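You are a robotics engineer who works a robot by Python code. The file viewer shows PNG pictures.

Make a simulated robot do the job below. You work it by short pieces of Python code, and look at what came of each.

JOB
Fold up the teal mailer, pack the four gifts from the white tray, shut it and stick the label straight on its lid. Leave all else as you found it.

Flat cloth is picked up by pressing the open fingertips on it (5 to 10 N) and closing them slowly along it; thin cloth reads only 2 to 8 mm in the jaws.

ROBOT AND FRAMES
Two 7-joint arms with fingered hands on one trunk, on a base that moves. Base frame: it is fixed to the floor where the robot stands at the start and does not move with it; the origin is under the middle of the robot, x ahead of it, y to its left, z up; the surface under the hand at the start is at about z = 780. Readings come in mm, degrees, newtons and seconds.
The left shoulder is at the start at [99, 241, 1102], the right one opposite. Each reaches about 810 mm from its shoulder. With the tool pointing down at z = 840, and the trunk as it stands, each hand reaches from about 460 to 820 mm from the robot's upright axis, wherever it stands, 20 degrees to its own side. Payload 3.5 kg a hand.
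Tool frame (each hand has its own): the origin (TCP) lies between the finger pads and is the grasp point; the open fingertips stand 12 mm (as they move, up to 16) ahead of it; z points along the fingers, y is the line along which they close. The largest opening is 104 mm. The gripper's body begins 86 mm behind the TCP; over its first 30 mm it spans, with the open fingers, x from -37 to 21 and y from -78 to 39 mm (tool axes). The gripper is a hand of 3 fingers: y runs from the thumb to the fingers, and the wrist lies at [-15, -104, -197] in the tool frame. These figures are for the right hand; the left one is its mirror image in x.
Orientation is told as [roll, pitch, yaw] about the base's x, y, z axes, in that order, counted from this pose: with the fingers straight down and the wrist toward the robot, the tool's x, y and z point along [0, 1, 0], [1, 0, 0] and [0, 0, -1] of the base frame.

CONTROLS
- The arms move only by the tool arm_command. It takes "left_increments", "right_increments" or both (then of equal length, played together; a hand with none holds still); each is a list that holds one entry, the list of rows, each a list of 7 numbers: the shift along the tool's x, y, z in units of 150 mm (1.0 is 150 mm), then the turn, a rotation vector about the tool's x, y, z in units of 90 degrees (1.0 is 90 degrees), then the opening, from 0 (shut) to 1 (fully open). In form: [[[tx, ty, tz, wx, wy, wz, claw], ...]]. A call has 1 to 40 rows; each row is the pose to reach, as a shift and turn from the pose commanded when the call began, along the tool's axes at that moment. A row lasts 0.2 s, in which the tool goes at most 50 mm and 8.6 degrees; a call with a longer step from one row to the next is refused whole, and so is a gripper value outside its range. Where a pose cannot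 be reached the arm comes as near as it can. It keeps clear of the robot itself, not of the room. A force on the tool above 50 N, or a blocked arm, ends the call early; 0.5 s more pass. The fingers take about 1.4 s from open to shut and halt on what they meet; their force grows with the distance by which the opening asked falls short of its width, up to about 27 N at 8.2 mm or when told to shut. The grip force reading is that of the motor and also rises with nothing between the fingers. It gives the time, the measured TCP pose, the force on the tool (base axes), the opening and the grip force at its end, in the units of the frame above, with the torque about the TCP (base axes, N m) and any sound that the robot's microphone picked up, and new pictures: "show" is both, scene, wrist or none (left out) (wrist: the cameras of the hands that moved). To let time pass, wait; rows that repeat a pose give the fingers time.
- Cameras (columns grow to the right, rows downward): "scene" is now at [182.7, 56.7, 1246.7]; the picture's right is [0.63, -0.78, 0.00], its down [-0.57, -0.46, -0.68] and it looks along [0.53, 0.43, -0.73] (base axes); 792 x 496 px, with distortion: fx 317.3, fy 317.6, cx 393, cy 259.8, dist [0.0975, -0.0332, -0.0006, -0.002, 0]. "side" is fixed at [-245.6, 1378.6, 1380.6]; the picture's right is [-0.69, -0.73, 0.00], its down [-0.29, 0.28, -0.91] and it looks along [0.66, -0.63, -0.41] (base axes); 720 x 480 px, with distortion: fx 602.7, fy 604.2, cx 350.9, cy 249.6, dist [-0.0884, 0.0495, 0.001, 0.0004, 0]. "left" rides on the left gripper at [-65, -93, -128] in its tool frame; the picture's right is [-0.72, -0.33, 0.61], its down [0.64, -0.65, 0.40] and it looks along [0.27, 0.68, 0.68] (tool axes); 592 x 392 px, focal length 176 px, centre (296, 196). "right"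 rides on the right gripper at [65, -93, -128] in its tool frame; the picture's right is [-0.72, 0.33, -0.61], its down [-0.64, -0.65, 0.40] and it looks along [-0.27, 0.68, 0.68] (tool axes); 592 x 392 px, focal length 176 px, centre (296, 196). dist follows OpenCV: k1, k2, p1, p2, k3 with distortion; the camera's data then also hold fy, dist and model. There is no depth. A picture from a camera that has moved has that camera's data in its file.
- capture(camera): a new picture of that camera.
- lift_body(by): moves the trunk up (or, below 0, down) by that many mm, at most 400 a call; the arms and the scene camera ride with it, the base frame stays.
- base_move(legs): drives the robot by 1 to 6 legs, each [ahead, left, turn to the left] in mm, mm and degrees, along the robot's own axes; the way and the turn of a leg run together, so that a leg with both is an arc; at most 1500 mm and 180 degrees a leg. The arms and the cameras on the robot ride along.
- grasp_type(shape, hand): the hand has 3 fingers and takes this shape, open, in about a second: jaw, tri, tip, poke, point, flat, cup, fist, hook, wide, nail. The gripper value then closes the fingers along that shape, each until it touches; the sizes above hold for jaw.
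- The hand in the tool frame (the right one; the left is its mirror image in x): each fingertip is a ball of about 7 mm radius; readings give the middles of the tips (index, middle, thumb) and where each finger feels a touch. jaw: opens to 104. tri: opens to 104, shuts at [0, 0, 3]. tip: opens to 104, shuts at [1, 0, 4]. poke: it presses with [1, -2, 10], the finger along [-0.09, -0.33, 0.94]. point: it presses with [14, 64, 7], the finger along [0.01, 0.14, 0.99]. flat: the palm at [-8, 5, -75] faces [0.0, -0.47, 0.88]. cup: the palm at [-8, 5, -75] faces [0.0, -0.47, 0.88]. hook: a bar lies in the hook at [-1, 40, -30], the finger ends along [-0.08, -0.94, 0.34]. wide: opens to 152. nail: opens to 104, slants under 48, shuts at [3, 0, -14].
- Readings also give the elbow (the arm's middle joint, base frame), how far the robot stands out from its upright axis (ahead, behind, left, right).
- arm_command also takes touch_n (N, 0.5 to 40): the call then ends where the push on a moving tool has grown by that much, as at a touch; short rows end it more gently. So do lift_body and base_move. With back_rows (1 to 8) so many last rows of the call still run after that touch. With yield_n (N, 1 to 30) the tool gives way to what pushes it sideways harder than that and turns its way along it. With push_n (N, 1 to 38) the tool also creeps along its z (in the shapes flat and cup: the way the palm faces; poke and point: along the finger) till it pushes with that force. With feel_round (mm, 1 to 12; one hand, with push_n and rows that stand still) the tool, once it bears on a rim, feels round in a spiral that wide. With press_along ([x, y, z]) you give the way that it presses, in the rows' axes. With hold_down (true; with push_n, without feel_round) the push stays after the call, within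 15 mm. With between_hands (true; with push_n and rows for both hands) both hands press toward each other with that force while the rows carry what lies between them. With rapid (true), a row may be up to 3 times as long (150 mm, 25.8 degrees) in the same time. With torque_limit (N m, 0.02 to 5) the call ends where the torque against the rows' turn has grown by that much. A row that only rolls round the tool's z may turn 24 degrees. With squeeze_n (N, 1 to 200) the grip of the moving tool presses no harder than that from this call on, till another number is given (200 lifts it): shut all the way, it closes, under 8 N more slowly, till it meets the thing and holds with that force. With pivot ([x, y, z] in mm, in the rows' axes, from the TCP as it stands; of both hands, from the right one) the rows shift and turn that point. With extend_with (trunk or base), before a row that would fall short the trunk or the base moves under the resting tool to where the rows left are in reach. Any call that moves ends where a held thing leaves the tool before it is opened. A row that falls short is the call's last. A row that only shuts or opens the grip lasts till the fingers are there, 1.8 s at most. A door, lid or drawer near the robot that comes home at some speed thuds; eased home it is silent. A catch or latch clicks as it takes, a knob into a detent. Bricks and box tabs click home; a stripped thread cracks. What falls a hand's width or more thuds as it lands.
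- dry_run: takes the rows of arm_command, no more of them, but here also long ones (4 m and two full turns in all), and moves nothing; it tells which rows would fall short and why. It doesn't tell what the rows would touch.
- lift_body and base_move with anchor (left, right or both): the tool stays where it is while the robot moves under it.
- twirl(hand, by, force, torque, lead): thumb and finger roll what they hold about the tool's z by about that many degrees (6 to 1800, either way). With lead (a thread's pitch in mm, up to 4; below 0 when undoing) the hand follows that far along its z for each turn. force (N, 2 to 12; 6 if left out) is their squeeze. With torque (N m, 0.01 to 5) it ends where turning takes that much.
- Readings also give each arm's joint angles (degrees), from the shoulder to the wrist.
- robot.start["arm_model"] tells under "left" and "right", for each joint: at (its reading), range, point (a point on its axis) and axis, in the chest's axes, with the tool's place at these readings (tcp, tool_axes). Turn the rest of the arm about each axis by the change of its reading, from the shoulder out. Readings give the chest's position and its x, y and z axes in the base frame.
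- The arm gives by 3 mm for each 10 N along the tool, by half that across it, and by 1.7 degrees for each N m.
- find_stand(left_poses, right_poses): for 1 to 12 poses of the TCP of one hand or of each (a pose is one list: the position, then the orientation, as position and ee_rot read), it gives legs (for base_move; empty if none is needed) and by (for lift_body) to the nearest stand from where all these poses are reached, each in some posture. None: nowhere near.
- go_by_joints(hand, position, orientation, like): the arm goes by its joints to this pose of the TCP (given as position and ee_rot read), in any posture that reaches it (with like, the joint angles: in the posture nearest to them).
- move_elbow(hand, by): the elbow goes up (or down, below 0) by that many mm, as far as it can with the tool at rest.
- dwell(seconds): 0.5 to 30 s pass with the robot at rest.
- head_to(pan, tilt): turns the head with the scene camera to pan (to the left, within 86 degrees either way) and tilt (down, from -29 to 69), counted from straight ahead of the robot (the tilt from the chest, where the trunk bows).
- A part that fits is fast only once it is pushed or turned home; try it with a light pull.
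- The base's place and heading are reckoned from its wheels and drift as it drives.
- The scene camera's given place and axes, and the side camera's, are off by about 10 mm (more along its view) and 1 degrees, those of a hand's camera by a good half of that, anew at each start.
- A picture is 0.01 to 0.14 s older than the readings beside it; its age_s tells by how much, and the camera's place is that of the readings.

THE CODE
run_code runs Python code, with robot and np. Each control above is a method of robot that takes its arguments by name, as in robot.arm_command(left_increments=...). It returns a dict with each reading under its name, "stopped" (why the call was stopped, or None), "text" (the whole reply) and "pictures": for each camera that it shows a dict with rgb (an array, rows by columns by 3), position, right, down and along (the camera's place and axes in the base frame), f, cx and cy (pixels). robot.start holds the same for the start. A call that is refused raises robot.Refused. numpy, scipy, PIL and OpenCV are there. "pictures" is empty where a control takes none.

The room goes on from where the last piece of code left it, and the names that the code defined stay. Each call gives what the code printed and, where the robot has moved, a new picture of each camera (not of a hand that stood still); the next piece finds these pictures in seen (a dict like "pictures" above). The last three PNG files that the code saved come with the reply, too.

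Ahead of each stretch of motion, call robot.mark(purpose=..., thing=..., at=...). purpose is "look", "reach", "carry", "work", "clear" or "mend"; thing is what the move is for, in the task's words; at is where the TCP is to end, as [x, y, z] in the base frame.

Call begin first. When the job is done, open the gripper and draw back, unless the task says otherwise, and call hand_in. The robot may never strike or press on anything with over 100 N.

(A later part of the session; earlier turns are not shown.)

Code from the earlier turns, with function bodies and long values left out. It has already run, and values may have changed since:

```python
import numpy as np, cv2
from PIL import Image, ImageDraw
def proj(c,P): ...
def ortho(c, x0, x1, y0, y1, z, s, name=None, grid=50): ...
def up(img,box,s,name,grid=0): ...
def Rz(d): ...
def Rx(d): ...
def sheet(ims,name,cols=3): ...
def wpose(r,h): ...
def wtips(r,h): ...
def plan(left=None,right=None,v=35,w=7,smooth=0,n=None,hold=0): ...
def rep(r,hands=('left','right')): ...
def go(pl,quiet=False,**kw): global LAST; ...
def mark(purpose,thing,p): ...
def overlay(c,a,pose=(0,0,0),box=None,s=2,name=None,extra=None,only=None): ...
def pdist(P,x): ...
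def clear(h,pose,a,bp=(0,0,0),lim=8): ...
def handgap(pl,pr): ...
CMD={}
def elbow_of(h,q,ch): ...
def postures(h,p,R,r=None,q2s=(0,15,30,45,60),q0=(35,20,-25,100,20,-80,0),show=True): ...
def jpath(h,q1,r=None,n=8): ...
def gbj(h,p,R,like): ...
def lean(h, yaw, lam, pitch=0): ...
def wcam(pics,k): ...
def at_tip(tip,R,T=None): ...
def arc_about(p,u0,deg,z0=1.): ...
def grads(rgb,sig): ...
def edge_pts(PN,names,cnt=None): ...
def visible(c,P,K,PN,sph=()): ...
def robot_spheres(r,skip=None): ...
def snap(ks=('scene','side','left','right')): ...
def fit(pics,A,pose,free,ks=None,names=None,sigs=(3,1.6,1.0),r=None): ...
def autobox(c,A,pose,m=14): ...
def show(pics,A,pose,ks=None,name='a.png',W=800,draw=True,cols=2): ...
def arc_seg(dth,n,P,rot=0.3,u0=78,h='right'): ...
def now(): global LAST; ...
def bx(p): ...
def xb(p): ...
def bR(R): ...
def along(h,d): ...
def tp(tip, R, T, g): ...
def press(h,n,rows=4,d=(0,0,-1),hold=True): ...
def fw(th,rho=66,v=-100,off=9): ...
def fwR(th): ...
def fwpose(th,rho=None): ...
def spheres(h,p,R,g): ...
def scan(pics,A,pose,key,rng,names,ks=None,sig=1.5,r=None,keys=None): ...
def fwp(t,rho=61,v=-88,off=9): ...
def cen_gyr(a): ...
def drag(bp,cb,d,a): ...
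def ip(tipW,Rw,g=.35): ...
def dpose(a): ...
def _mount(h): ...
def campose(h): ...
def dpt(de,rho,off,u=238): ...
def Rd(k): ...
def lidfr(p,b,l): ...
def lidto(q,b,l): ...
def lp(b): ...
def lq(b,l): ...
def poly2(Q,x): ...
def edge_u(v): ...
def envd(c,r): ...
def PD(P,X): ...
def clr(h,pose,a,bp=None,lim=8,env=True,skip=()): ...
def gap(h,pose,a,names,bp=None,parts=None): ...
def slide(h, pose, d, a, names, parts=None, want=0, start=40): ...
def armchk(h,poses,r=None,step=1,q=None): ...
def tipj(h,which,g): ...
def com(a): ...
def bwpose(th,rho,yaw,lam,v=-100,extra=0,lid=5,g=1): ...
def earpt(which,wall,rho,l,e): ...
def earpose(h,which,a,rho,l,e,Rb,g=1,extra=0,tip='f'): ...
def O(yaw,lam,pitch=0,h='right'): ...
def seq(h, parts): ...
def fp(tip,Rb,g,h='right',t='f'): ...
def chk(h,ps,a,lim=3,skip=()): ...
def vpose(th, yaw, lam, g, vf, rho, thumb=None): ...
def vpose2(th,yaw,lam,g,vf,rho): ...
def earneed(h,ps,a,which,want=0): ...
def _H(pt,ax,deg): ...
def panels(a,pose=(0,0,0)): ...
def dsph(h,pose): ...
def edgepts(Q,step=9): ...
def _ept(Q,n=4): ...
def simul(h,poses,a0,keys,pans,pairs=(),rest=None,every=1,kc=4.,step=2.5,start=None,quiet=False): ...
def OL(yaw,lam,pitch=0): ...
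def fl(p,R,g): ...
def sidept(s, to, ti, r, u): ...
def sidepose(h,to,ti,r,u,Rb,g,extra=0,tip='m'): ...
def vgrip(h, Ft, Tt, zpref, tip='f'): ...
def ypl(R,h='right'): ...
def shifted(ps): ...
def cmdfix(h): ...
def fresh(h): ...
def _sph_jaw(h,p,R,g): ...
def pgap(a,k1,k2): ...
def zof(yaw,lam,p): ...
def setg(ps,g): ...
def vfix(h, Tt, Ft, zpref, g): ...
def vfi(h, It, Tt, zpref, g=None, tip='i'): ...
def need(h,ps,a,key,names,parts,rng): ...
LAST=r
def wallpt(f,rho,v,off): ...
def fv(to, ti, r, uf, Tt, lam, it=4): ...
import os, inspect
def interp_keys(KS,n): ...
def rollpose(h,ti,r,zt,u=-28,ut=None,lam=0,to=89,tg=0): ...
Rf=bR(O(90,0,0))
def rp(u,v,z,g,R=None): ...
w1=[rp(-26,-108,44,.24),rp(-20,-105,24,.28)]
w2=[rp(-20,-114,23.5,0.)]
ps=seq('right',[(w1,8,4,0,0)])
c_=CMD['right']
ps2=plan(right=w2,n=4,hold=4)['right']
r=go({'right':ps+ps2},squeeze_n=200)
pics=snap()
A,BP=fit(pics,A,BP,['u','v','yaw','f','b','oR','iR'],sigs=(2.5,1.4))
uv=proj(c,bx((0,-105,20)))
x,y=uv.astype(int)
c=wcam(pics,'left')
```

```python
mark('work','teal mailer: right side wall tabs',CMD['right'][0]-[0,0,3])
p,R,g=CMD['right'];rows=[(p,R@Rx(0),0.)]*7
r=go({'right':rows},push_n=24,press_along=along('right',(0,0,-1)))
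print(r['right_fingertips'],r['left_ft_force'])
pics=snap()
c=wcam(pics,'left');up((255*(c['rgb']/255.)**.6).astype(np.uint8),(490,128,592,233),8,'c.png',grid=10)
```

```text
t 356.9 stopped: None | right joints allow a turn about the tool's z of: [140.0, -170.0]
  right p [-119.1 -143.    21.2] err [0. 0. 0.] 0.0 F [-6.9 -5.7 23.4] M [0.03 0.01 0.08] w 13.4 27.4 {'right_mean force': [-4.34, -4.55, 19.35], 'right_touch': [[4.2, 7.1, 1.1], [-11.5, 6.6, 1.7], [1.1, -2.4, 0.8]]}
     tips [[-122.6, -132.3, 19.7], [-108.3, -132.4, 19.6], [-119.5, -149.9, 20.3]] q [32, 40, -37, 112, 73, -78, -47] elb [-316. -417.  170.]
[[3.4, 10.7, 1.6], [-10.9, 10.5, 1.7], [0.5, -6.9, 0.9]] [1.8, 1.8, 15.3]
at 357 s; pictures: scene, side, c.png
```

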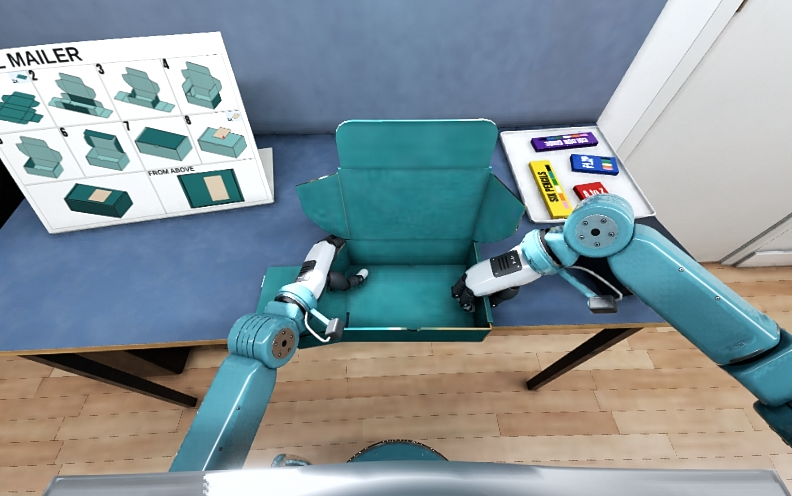

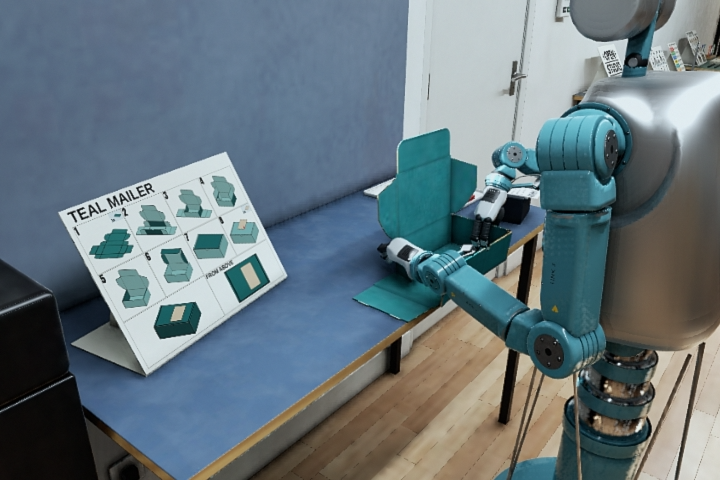

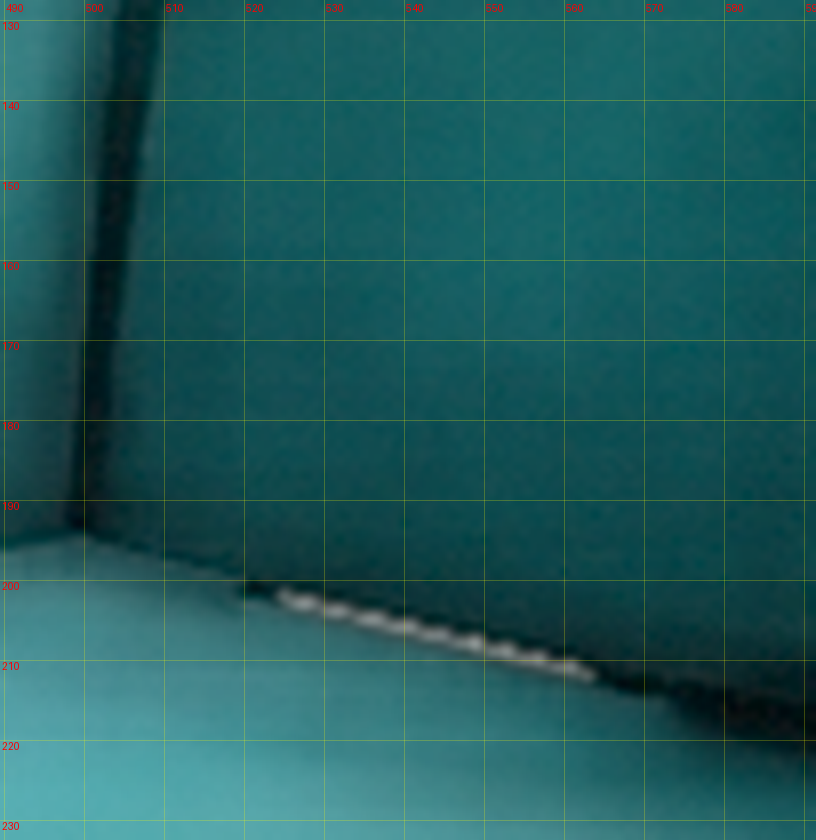

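```python
gam=lambda im,k=.6:(255*(im/255.)**k).astype(np.uint8)
print(r.keys())
ims=[]
c=wcam(pics,'right');uv=proj(c,bx((-70,-115,60)));x,y=uv.astype(int);print(uv)
up(gam(c['rgb']),(x-45,y-50,x+55,y+50),8,'c.png',grid=10);ims.append(Image.open('c.png').copy())
c=wcam(pics,'left');uv=proj(c,bx((76,-112,72)));x,y=uv.astype(int)
up(gam(c['rgb']),(x-30,y-40,x+70,y+60),8,'c.png',grid=10);ims.append(Image.open('c.png').copy())
c=wcam(pics,'scene');uv=proj(c,bx((-50,-112,40)));x,y=uv.astype(int)
up(gam(c['rgb']),(x-25,y-25,x+25,y+25),16,'c.png',grid=10);ims.append(Image.open('c.png').copy())
c=wcam(pics,'scene');uv=proj(c,bx((50,-112,40)));x,y=uv.astype(int)
up(gam(c['rgb']),(x-25,y-25,x+25,y+25),16,'c.png',grid=10);ims.append(Image.open('c.png').copy())
os.remove('c.png');sheet(ims,'d.png',2)
```

```text
dict_keys(['stopped', 'text', 'clock', 'left_position', 'left_ee_rot', 'left_ft_force', 'left_mean force', 'left_still pressing with', 'left_moment', 'left_grip_width', 'left_grasp_force', 'left_shape', 'left_fingertips', 'left_touch', 'left_joint angles', 'left_elbow', 'right_position', 'right_ee_rot', 'right_ft_force', 'right_mean force', 'right_moment', 'right_grip_width', 'right_grasp_force', 'right_shape', 'right_fingertips', 'right_touch', 'right_joint angles', 'right_elbow', "right joints allow a turn about the tool's z of", 'trunk travel left (down, up)', 'robot x, y, heading', 'stands out', 'chest position', 'chest axes', 'head pan, tilt', 'pictures'])
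[279.20618464 176.26935609]
at 357 s; pictures: d.png
```

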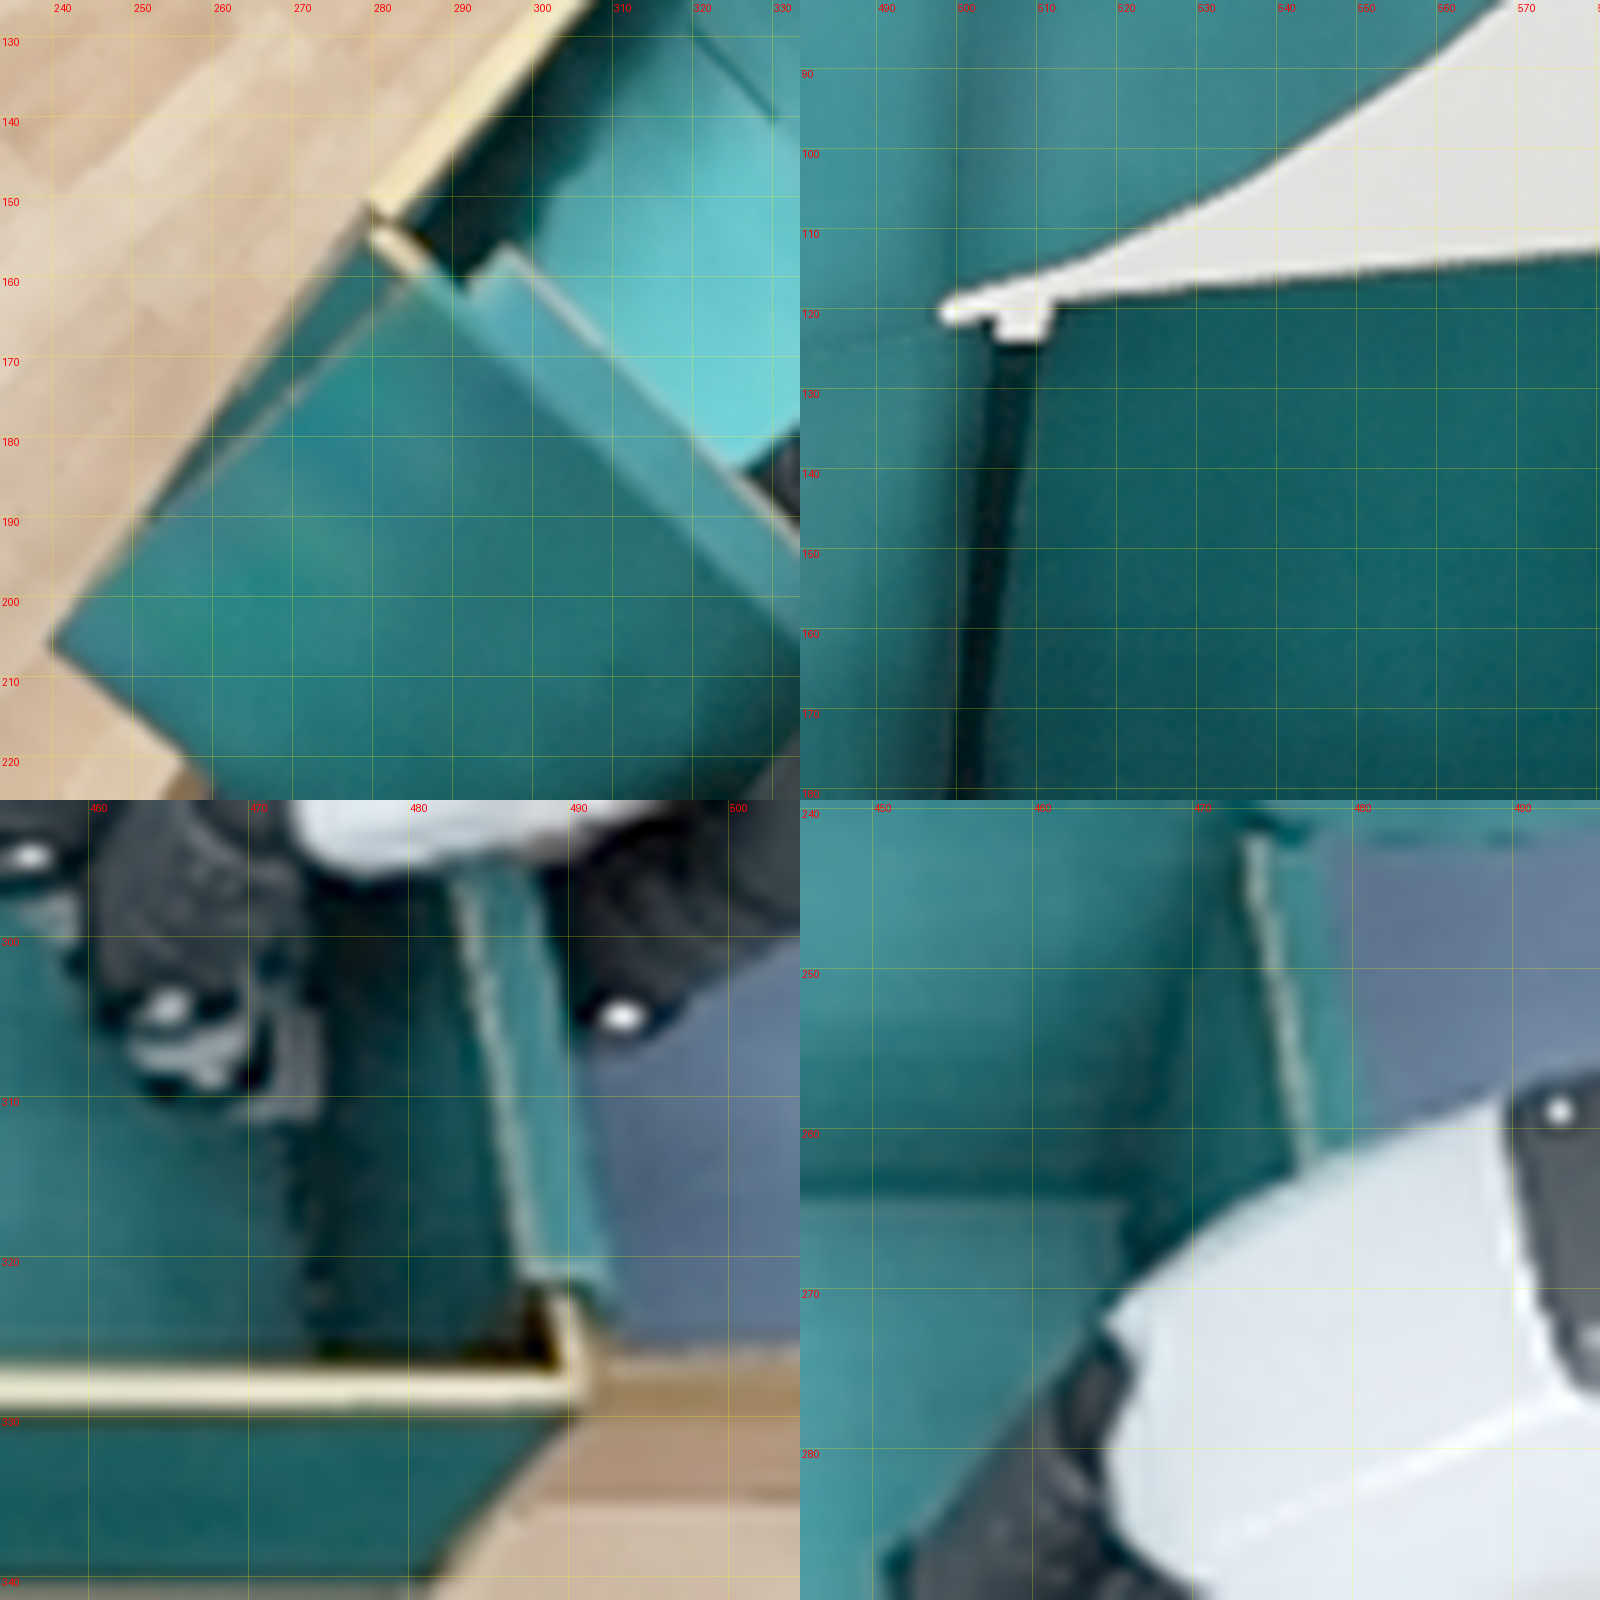

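```python
pc=cmdfix('right');print(np.round(xb(pc),1),np.round(xb(CMD['right'][0]),1),ypl(CMD['right'][1]))
pm=CMD['right'][0].copy();CMD['right']=(pc,CMD['right'][1],0.)
tgt=(pm+np.array([1.5,-1.5,1.0]),bR(O(90,0,12)),0.)
print(clr('right',tgt,dict(A,oR=90,iR=178),lim=5))
mark('work','teal mailer: right side wall tabs',tgt[0])
r=go(plan(right=[tgt],n=3,hold=1))
print(r['right_fingertips'],r['left_ft_force'])
pics=snap()
c=wcam(pics,'left');up(gam(c['rgb']),(490,128,592,233),8,'c.png',grid=10)
```

```text
cmd right [[-118.7, -142.3, 9.7], [-117.9, -141.9, 9.8], [-118.6, -142.2, 10.1]] was [-119.1 -143.    21.2]
[ -18.3 -116.9    9.9] [ -19.  -117.7   21.2] (91, 0, 0)
{'thumb/efR': 3.6, 'finger/efR': -5.6, 'fingerbase/efR': 2.8, 'finger/ebR': 3.8, 'thumb/oR': 0.6, 'finger/oR': -2.4, 'finger/iR': -7.0, 'fingerbase/iR': 0.2}
t 358.4 stopped: None | right joints allow a turn about the tool's z of: [140.0, -160.0]
  right p [-116.6 -145.2   22.5] err [ 1.  -0.8  0.3] 0.7 F [-0.6 -1.1 -0.4] M [-0.04 -0.05  0.05] w 11.3 27.7 {'right_touch': [[4.2, 8.3, 2.5], [-10.6, 8.1, 1.4], [1.6, -1.1, 1.4]]}
     tips [[-120.9, -132.6, 21.6], [-105.6, -131.4, 21.9], [-117.8, -151.1, 21.5]] q [26, 42, -31, 109, 85, -71, -58] elb [-337. -433.  170.]
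[[4.4, 12.2, 3.4], [-10.9, 13.5, 3.3], [1.1, -6.0, -0.2]] [0.3, 2.6, 17.1]
at 358 s; pictures: scene, right, side, c.png
```

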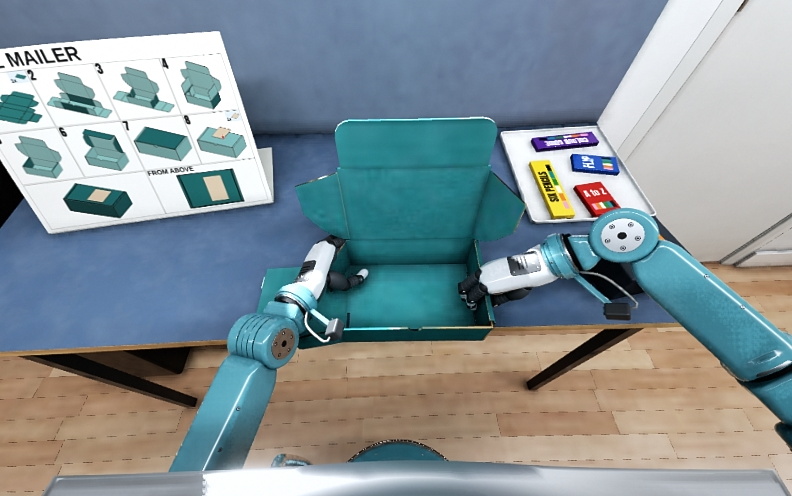

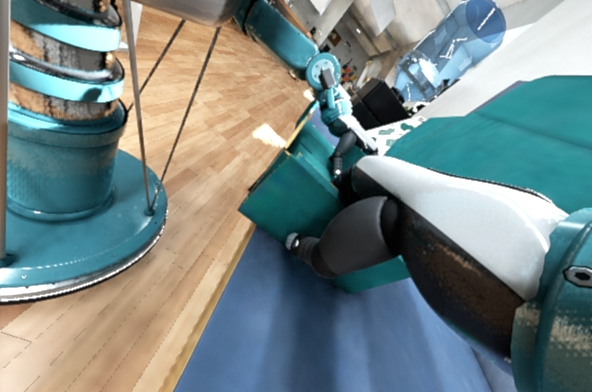

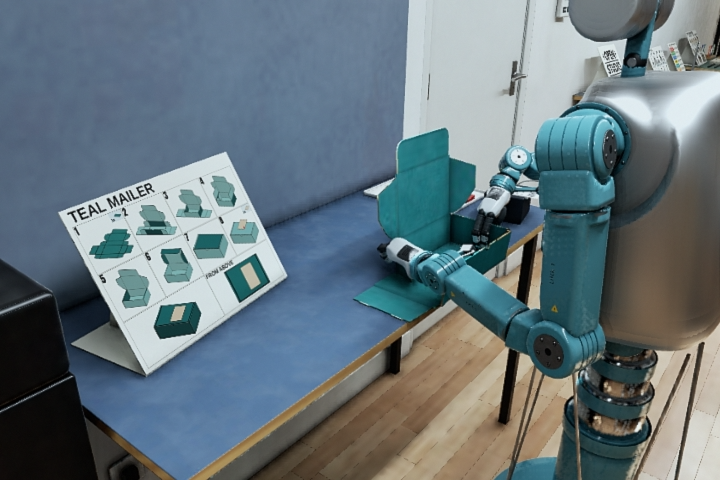

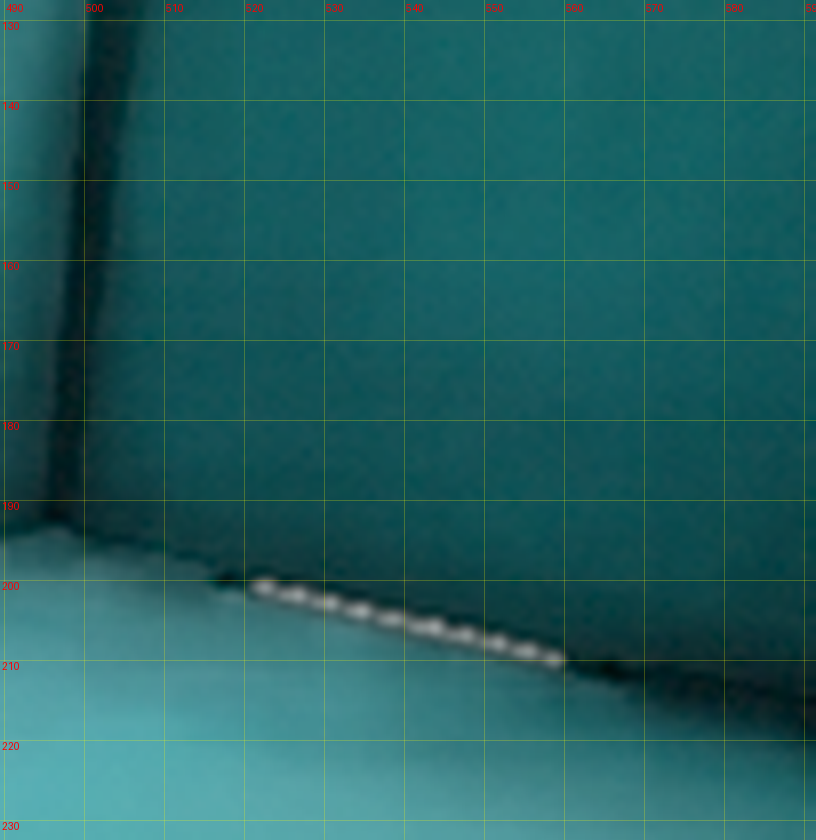

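```python
A,BP=fit(pics,dict(A,oR=90,iR=178),BP,['u','v','yaw','f','b'],sigs=(1.4,1.0))
c=wcam(pics,'left');c2=dict(c);c2['rgb']=gam(c['rgb'],.7)
def orthob(c,u0,u1,v0,v1,z,s,grid=10):
    cb=dict(c);Rb=Rz(BP[2]);cb['position']=xb(c['position'])
    for k in('right','down','along'):cb[k]=np.array(c[k])@Rb
    ortho(cb,u0,u1,v0,v1,z,s,'tmp_.png',grid);I=Image.open('tmp_.png').copy();os.remove('tmp_.png');return I
print(xb(c['position']))
i1=orthob(c2,-45,65,95,135,2.5,10,5)
i2=orthob(c2,-45,65,-135,-85,2.5,10,5)
c=wcam(pics,'scene');c2=dict(c);c2['rgb']=gam(c['rgb'],.7)
i3=orthob(c2,-45,65,95,135,2.5,10,5)
i4=orthob(c2,-45,65,-135,-85,2.5,10,5)
sheet([i1,i2,i3,i4],'d.png',4)
```

```text
fit {'f': 87.6, 'efL': -6.0, 'dR': 45.0, 'b': 83.9, 'lid': 2.0, 'efR': 91.0, 'ebR': 91.0, 'ebL': 64.1, 'dL': 0.0, 'oR': 90.0, 'iR': 178.0} [-97.25, -26.51, 0.63] 1121
[-72.55251926 111.75298775  95.27133754]
at 358 s; pictures: d.png
```

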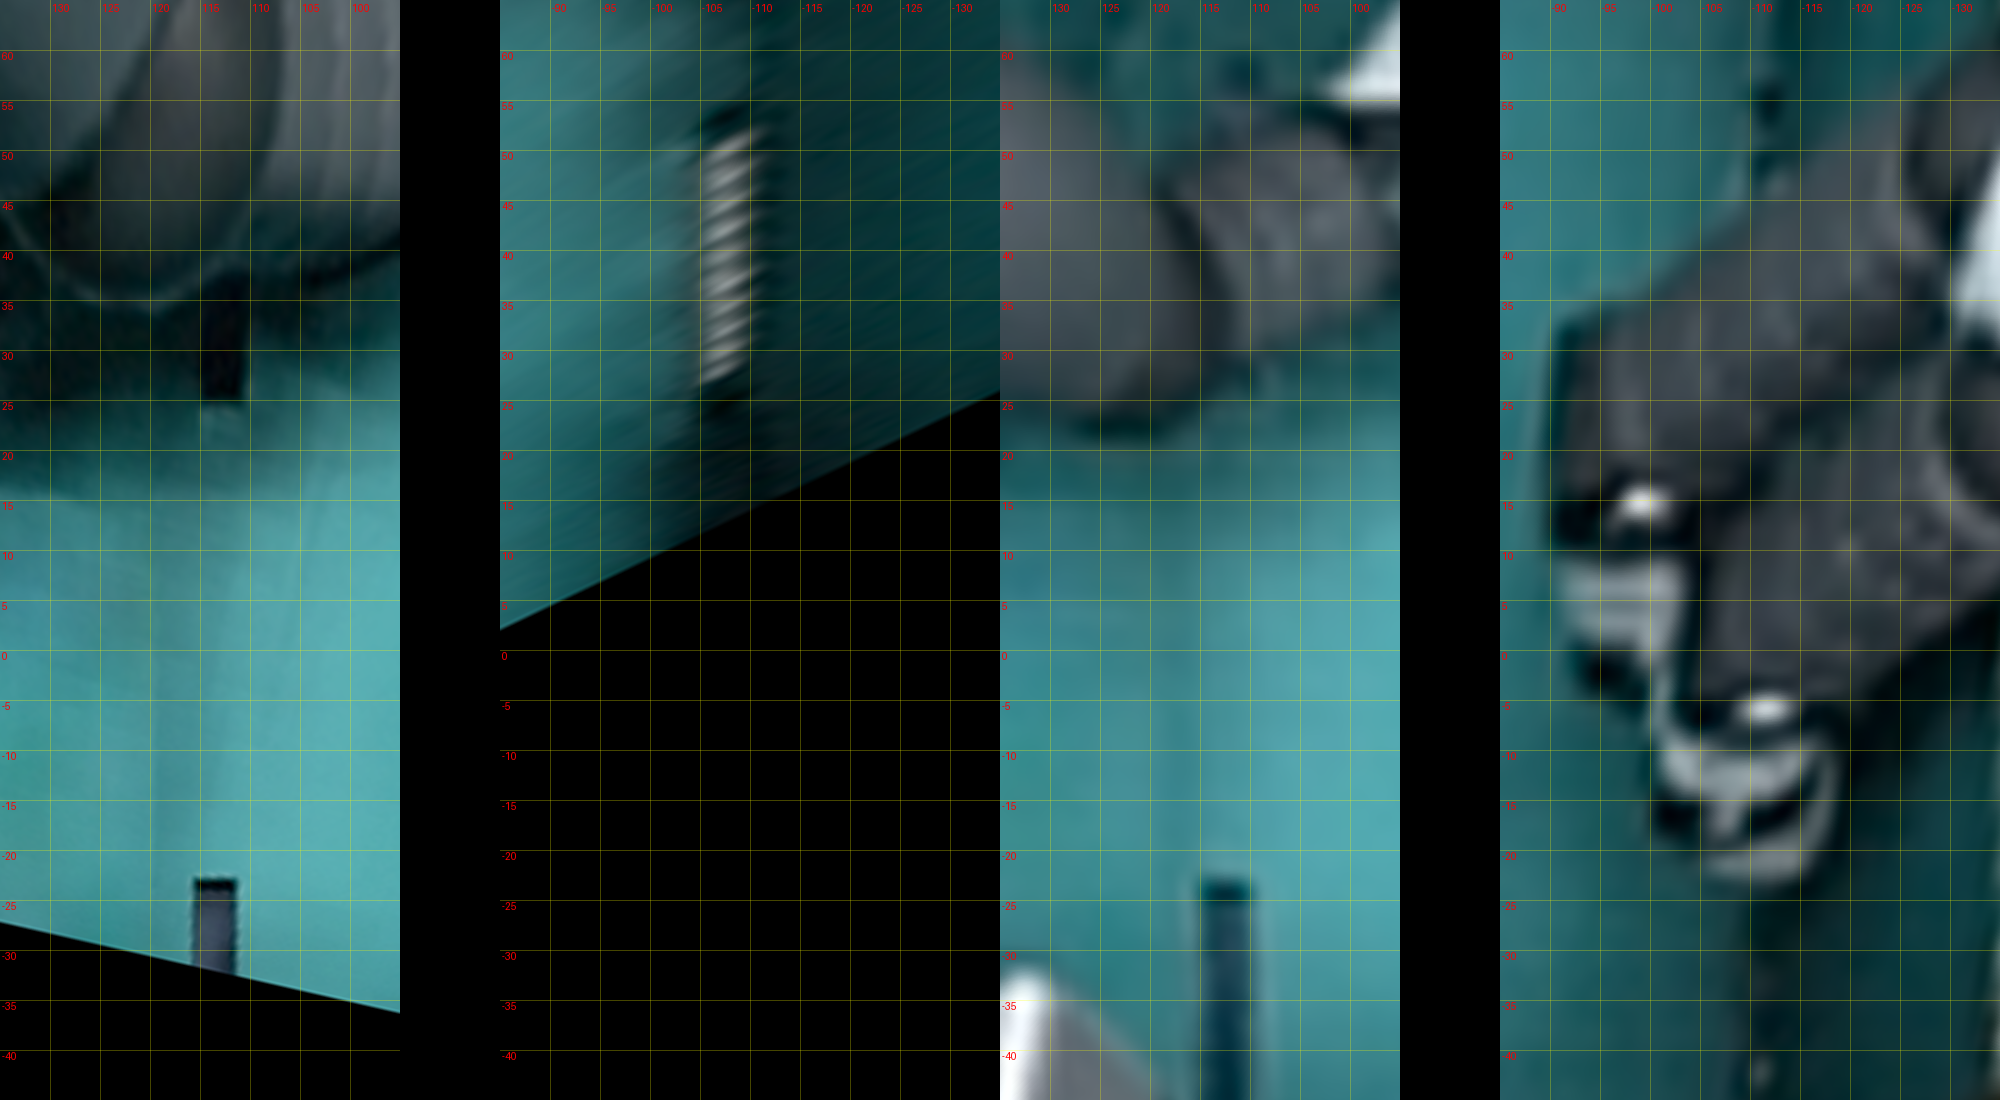

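```python
p0=CMD['right'][0]
tgt=(p0+np.array([0,1.0,-9.0]),bR(O(90,0,-6)),0.)
print(np.round(xb(tgt[0]),1))
mark('work','teal mailer: right side wall tabs',tgt[0])
r=go(plan(right=[tgt],n=6,hold=1),squeeze_n=12)
print(r['right_fingertips'],r['left_ft_force'])
pics=snap()
c=wcam(pics,'left');up(gam(c['rgb']),(490,128,592,233),8,'c.png',grid=10)
```

```text
[ -21.6 -116.7   13.2]
t 359.9 stopped: None | right joints allow a turn about the tool's z of: [140.0, -170.0]
  right p [-115.5 -141.5   20. ] err [2.1 1.9 6.8] 0.5 F [-0.   1.8 10. ] M [ 0.02 -0.01  0.04] w 12.3 11.8 {'right_touch': [[5.8, 6.6, 2.8], [-10.6, 6.7, 3.3], [1.4, -2.8, 1.4]]}
     tips [[-121.3, -131.7, 15.1], [-104.3, -129.3, 16.3], [-116.7, -149.5, 19.5]] q [36, 38, -41, 113, 68, -82, -42] elb [-300. -412.  176.]
[[5.7, 10.3, 3.8], [-11.3, 12.5, 2.3], [1.2, -7.9, 1.4]] [1.0, 2.1, 16.7]
at 360 s; pictures: scene, right, side, c.png
```

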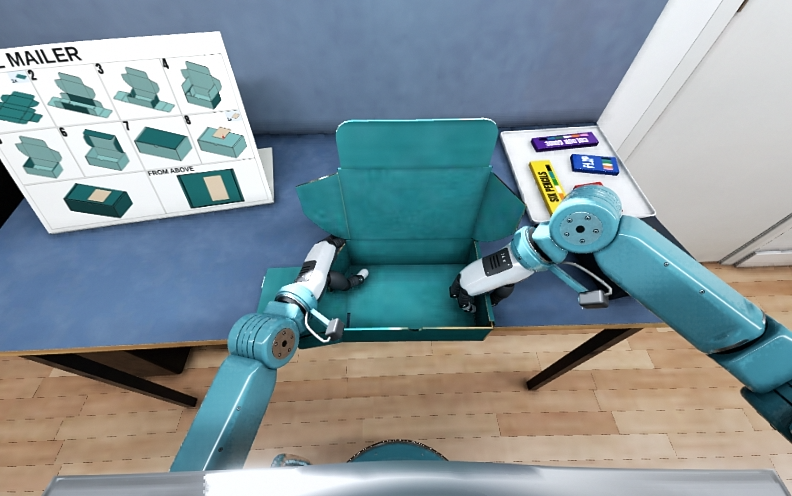

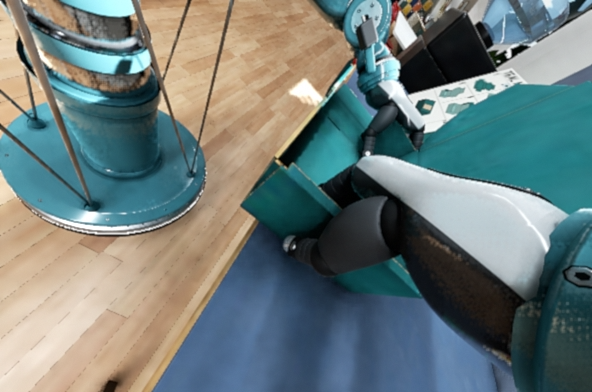

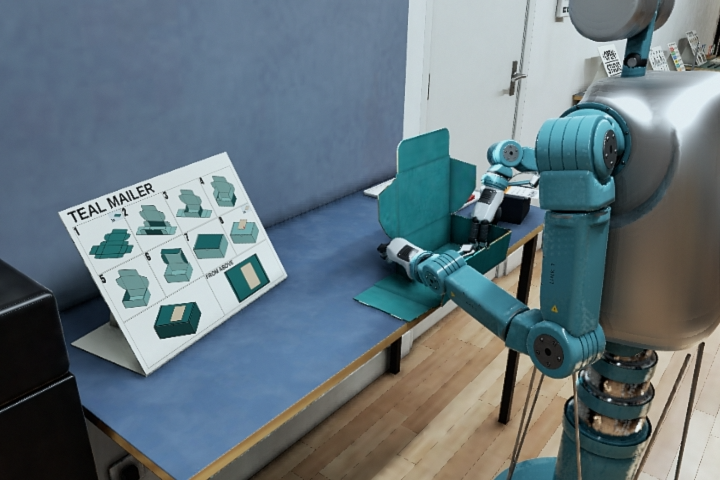

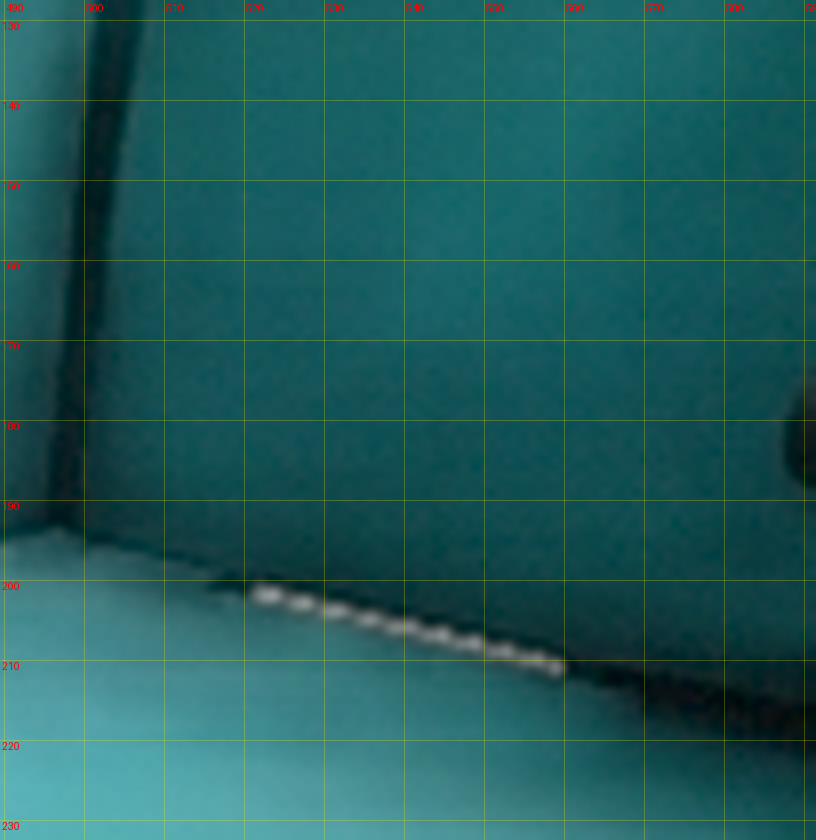

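```python
p0=CMD['right'][0]
tgt=(p0+np.array([1,1.5,0.]),bR(O(90,0,-14)),0.)
mark('work','teal mailer: right side wall tabs',wpose(LAST,'right')[0]-[0,0,3])
pl=plan(right=[tgt],n=4,hold=4);pl['right']=[CMD['right']]*2+pl['right']
r=go(pl,squeeze_n=200,push_n=34,press_along=along('right',(0,0,-1)))
print(r['right_fingertips'],r['left_ft_force'])
pics=snap()
c=wcam(pics,'left');up(gam(c['rgb']),(490,128,592,233),8,'c.png',grid=10)
```

```text
t 362.1 stopped: None | right joints allow a turn about the tool's z of: [140.0, -170.0] / heard: click, click
  right p [-116.6 -139.5   13. ] err [0. 0. 0.] 0.0 F [-5.5  0.5 33.6] M [ 0.23  0.12 -0.02] w 10.7 26.7 {'right_mean force': [-5.61, -0.98, 33.79], 'right_touch': [[6.2, 3.9, 5.3], [-12.2, 3.4, 2.2], [0.5, -7.3, 1.8]]}
     tips [[-121.0, -133.2, 10.4], [-105.0, -131.6, 11.5], [-117.1, -151.0, 13.5]] q [39, 35, -46, 112, 61, -87, -37] elb [-285. -393.  172.]
[[4.3, 6.8, 1.0], [-11.7, 7.9, -0.3], [0.6, -11.3, 2.2]] [3.7, 0.9, 15.2]
at 362 s; pictures: scene, right, side, c.png
```

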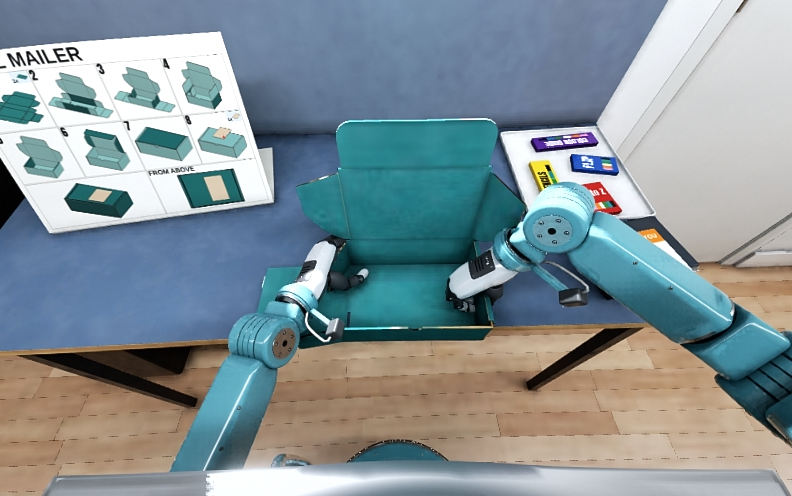

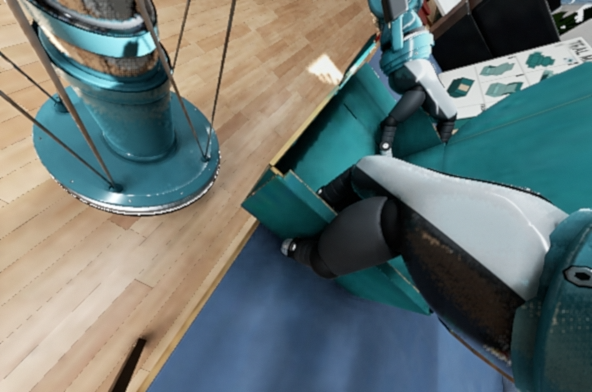

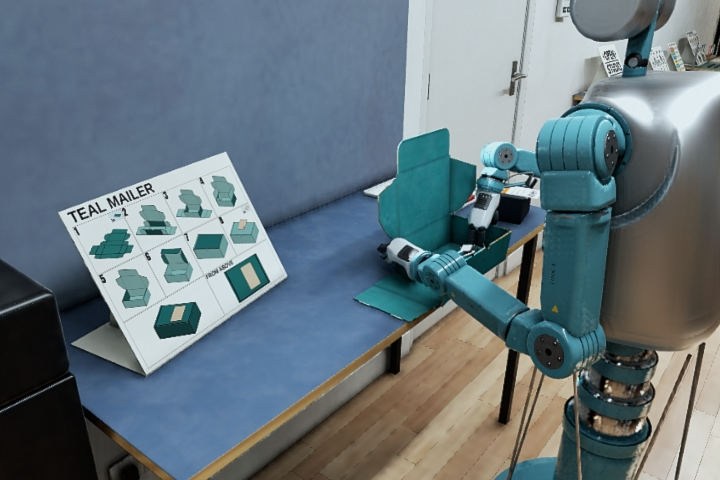

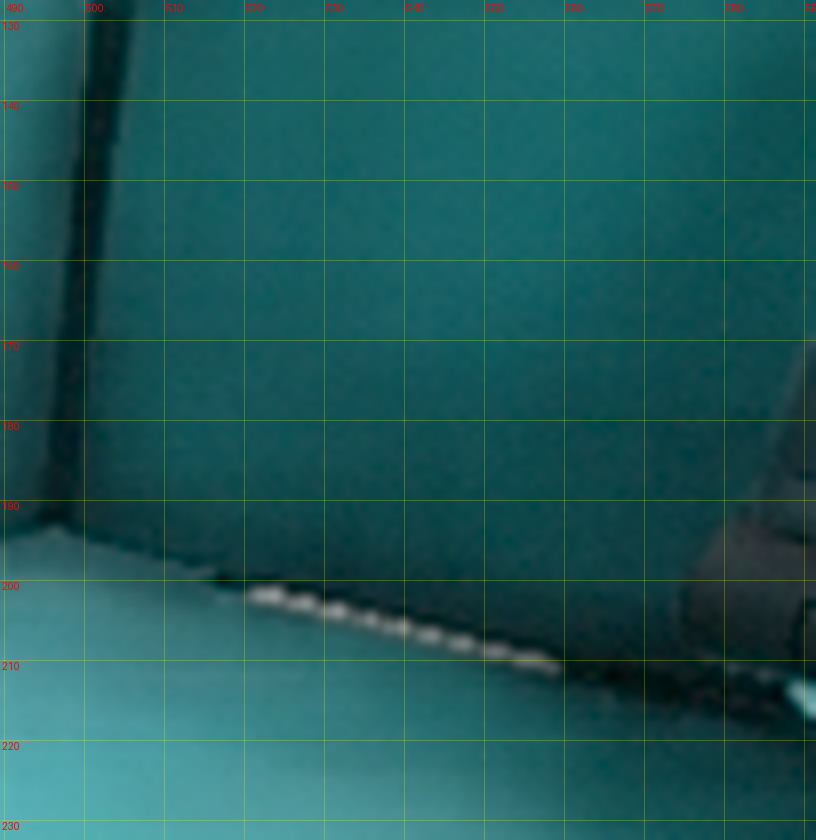

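```python
A.update(oR=90,iR=180)
A,BP=fit(pics,A,BP,['u','v','yaw','f','b','lid','ebL','efL'],sigs=(2,1.2))
show(pics,A,BP)
pl_,Rl_=wpose(LAST,'left');print('left',np.round(xb(pl_),1),ypl(Rl_,'left'),np.round([xb(t) for t in wtips(LAST,'left')]).tolist())
print(clr('left',(pl_,Rl_,.44),A,lim=12))
for c,rad,n in spheres('left',pl_,Rl_,.44): print(n,np.round(xb(c)).astype(int).tolist(),round(rad),end=' | ')
```

```text
fit {'f': 87.5, 'efL': -10.9, 'dR': 45.0, 'b': 83.1, 'lid': 4.0, 'efR': 91.0, 'ebR': 91.0, 'ebL': 65.7, 'dL': 0.0, 'oR': 90.0, 'iR': 180.0} [-96.89, -25.52, -0.3] 1109
left [72.  96.6 16.2] (8, 27, -39) [[99.0, 93.0, 31.0], [102.0, 108.0, 21.0], [53.0, 84.0, 13.0]]
{'thumb/base': -8.2, 'cam/front': 2.8, 'finger/back': -5.2, 'fingerbase/back': -5.2, 'finger/lid': 7.2, 'fingerbase/lid': 6.1, 'wrist/efL': -5.1, 'cam/efL': 7.1, 'thumb/ebL': 10.5, 'thumbbase/ebL': -10.2, 'finger/ebL': -5.2, 'fingerbase/ebL': -5.2, 'palm/ebL': -6.3, 'finger/dL': 8.9, 'fingerbase/dL': 0.6, 'palm/dL': 4.6, 'thumb/oL': 9.2, 'thumb/table': -7.0}
thumb [46, 91, 0] 8 | thumb [41, 96, 6] 8 | thumb [36, 101, 12] 9 | thumb [32, 106, 18] 10 | thumb [27, 111, 23] 10 | thumb [22, 116, 29] 11 | thumbbase [22, 116, 29] 13 | thumbbase [18, 124, 40] 14 | thumbbase [14, 133, 52] 16 | thumbbase [10, 141, 63] 17 | finger [99, 93, 30] 7 | finger [96, 99, 38] 7 | finger [94, 104, 46] 8 | finger [91, 110, 54] 8 | finger [88, 115, 61] 9 | fingerbase [88, 115, 61] 9 | fingerbase [82, 122, 70] 9 | fingerbase [76, 128, 78] 10 | fingerbase [70, 135, 87] 10 | finger [102, 107, 21] 7 | finger [102, 113, 29] 7 | finger [101, 119, 37] 8 | finger [101, 125, 45] 8 | finger [100, 131, 54] 9 | fingerbase [100, 131, 54] 9 | fingerbase [91, 139, 60] 9 | fingerbase [82, 147, 67] 10 | fingerbase [74, 154, 74] 10 | palm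 [64, 149, 83] 20 | palm [47, 152, 82] 21 | palm [30, 155, 80] 22 | palm [14, 159, 78] 24 | palm [-3, 162, 77] 25 | palm [-19, 165, 75] 26 | collar [-42, 185, 85] 35 | wrist [-104, 207, 98] 50 | cam [-83, 103, 102] 22 |
at 362 s; pictures: a.png
```

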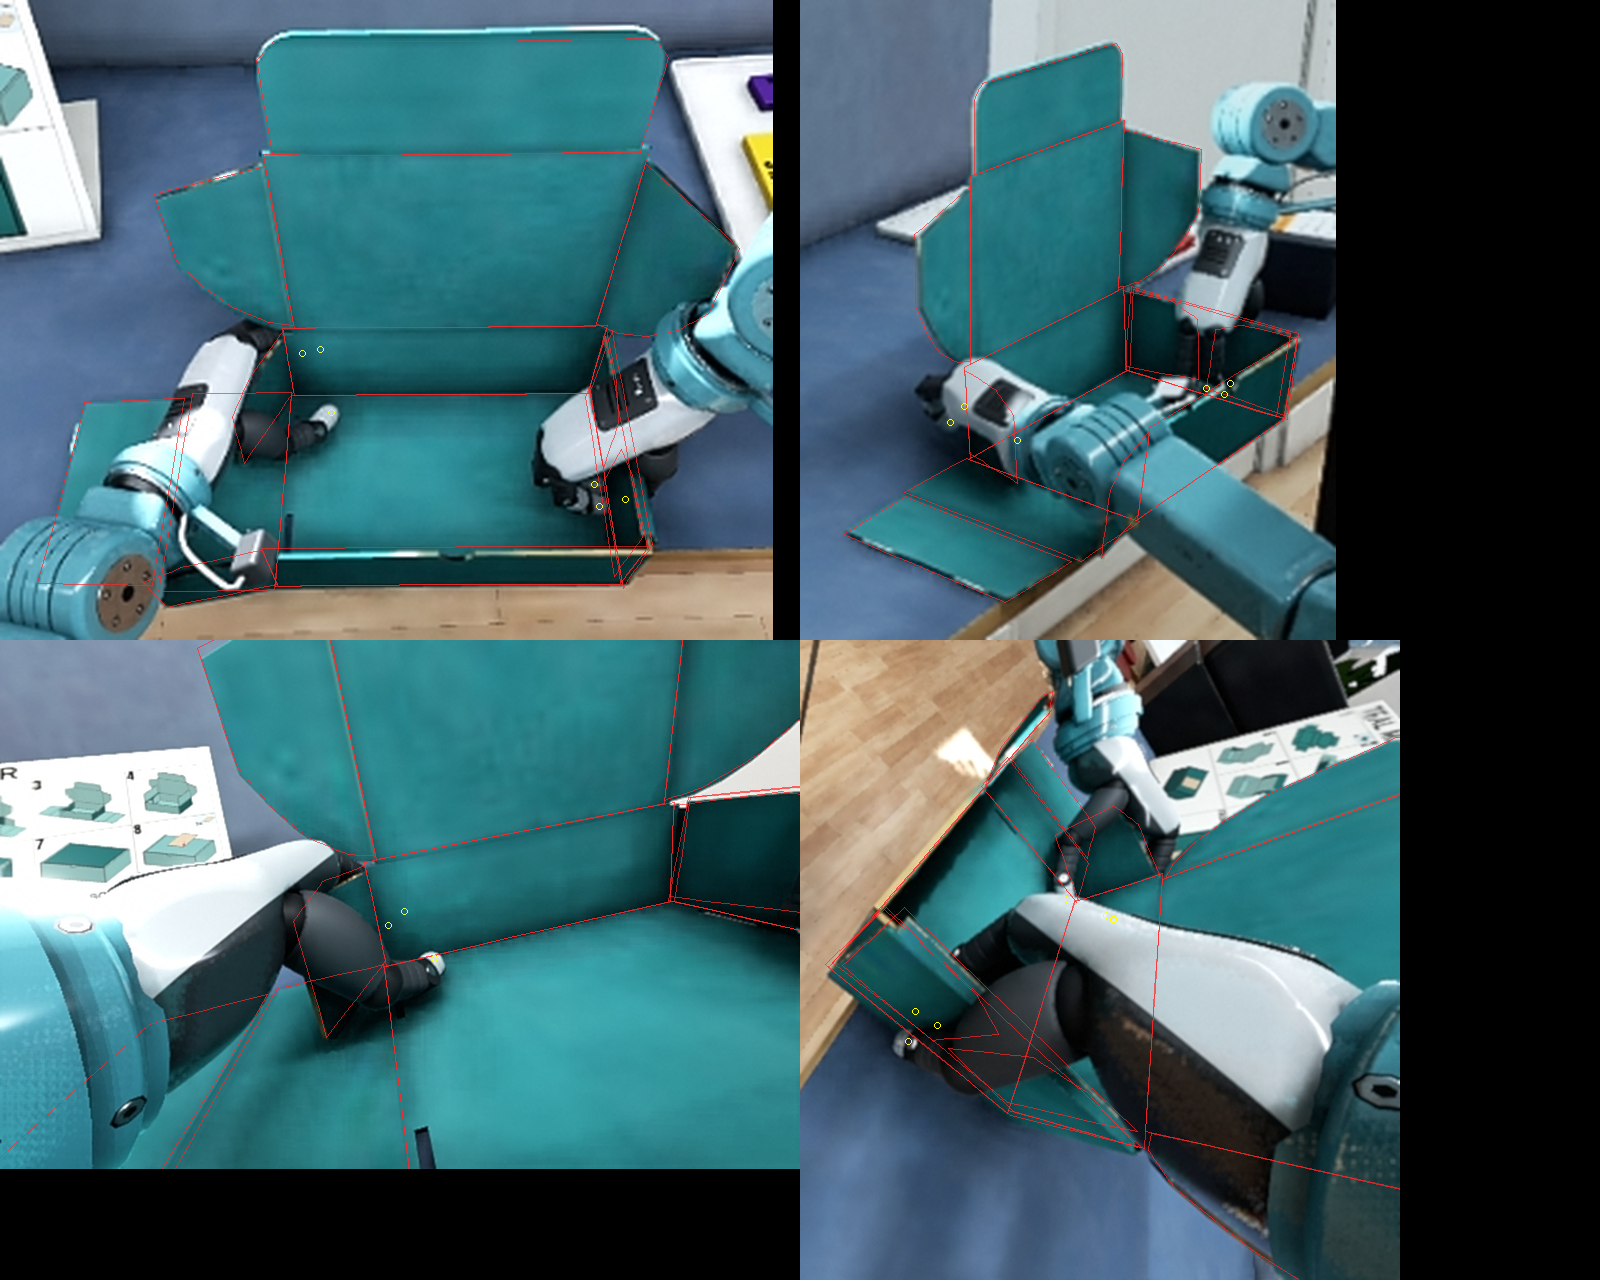

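```python
pc=cmdfix('right');pm,Rm=wpose(LAST,'right');print(np.round(pc-pm,1))
CMD['right']=(pc,CMD['right'][1],0.)
piv=bx((62,97,0))
def turn(p,R,deg,piv): 
    q=Rz(deg)@(p-piv)+piv;return (q,Rz(deg)@R)
base=pm+np.array([0,0,0.5])
w=[(base,Rm,0.)]+[turn(base,Rm,d,piv)+(0.,) for d in (3,6.5)]
armchk('right',w)
mark('carry','teal mailer',w[-1][0])
r=go({'right':seq('right',[(w[:1],8,4,0,0),(w[1:],6,3,0,0)])})
rep(r,('left',))
pics=snap();BP=[BP[0]+11,BP[1]-6,BP[2]+6]
A,BP=fit(pics,A,BP,['u','v','yaw','f','b','ebL','efL'],sigs=(4,2,1.2))
show(pics,A,BP)
PN=panels(A,BP);print([round(edge_u(p[1])-p[0],1) for p in PN['iL']],[round(edge_u(p[1])-p[0],1) for p in PN['base']])
```

```text
cmd right [[-116.4, -143.2, -3.2], [-117.2, -143.3, -3.3], [-117.1, -142.8, -2.3]] was [-116.6 -139.5   13. ]
[ -0.3  -3.6 -15.9]
0 [-117. -139.   13.] [ 39  35 -46 112  61 -87 -37] 0.0 elb [-288. -397.  174.] wr [-101. -195.  230.] env 126 label
1 [-105. -144.   13.] [ 41  34 -46 109  63 -87 -42] 0.0 elb [-281. -394.  178.] wr [ -87. -198.  230.] env 122 label
2 [ -92. -147.   13.] [ 43  33 -46 105  65 -88 -47] 0.0 elb [-271. -390.  182.] wr [ -71. -201.  230.] env 119 label
t 364.4 stopped: None | right joints allow a turn about the tool's z of: [150.0, -160.0]
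  right p [ -92.8 -148.7   14.8] err [-0.6 -1.3  1.3] 1.0 F [-4.8 -1.4  2.7] M [0.17 0.06 0.02] w 9.6 27.0 {'right_touch': [[3.7, 4.6, 3.5], [-11.1, 3.9, 2.6], [1.1, -5.5, 1.8]]}
     tips [[-97.4, -141.9, 11.4], [-83.1, -140.4, 12.1], [-93.0, -158.7, 15.6]] q [44, 33, -46, 106, 65, -89, -46] elb [-268. -392.  180.]
t 364.4 stopped: None | right joints allow a turn about the tool's z of: [150.0, -160.0]
  left p [-22.3  70.6  14.7] err [ 0.4 -1.3 -1.1] 1.8 F [ 4.2  1.3 16.1] M [-0.54  0.19  0.17] w 44.0 0.3 {'left_still pressing with': 14, 'left_touch': [[-13.8, 34.4, -47.9], None, [-7.1, -19.9, 9.8]]}
     tips [[4.7, 67.2, 29.5], [7.4, 81.6, 20.1], [-41.2, 59.5, 11.7]] q [-4, 4, -14, 111, 20, -24, 17] elb [-469.  258.   88.]
fit {'f': 88.1, 'efL': -5.7, 'dR': 45.0, 'b': 83.0, 'lid': 4.0, 'efR': 91.0, 'ebR': 91.0, 'ebL': 61.1, 'dL': 0.0, 'oR': 90.0, 'iR': 180.0} [-86.64, -29.27, 5.39] 1144
[np.float64(19.2), np.float64(21.0), np.float64(-120.7), np.float64(-128.6)] [np.float64(0.9), np.float64(-150.9), np.float64(-135.8), np.float64(15.9)]
at 364 s; pictures: scene, right, side, a.png
```

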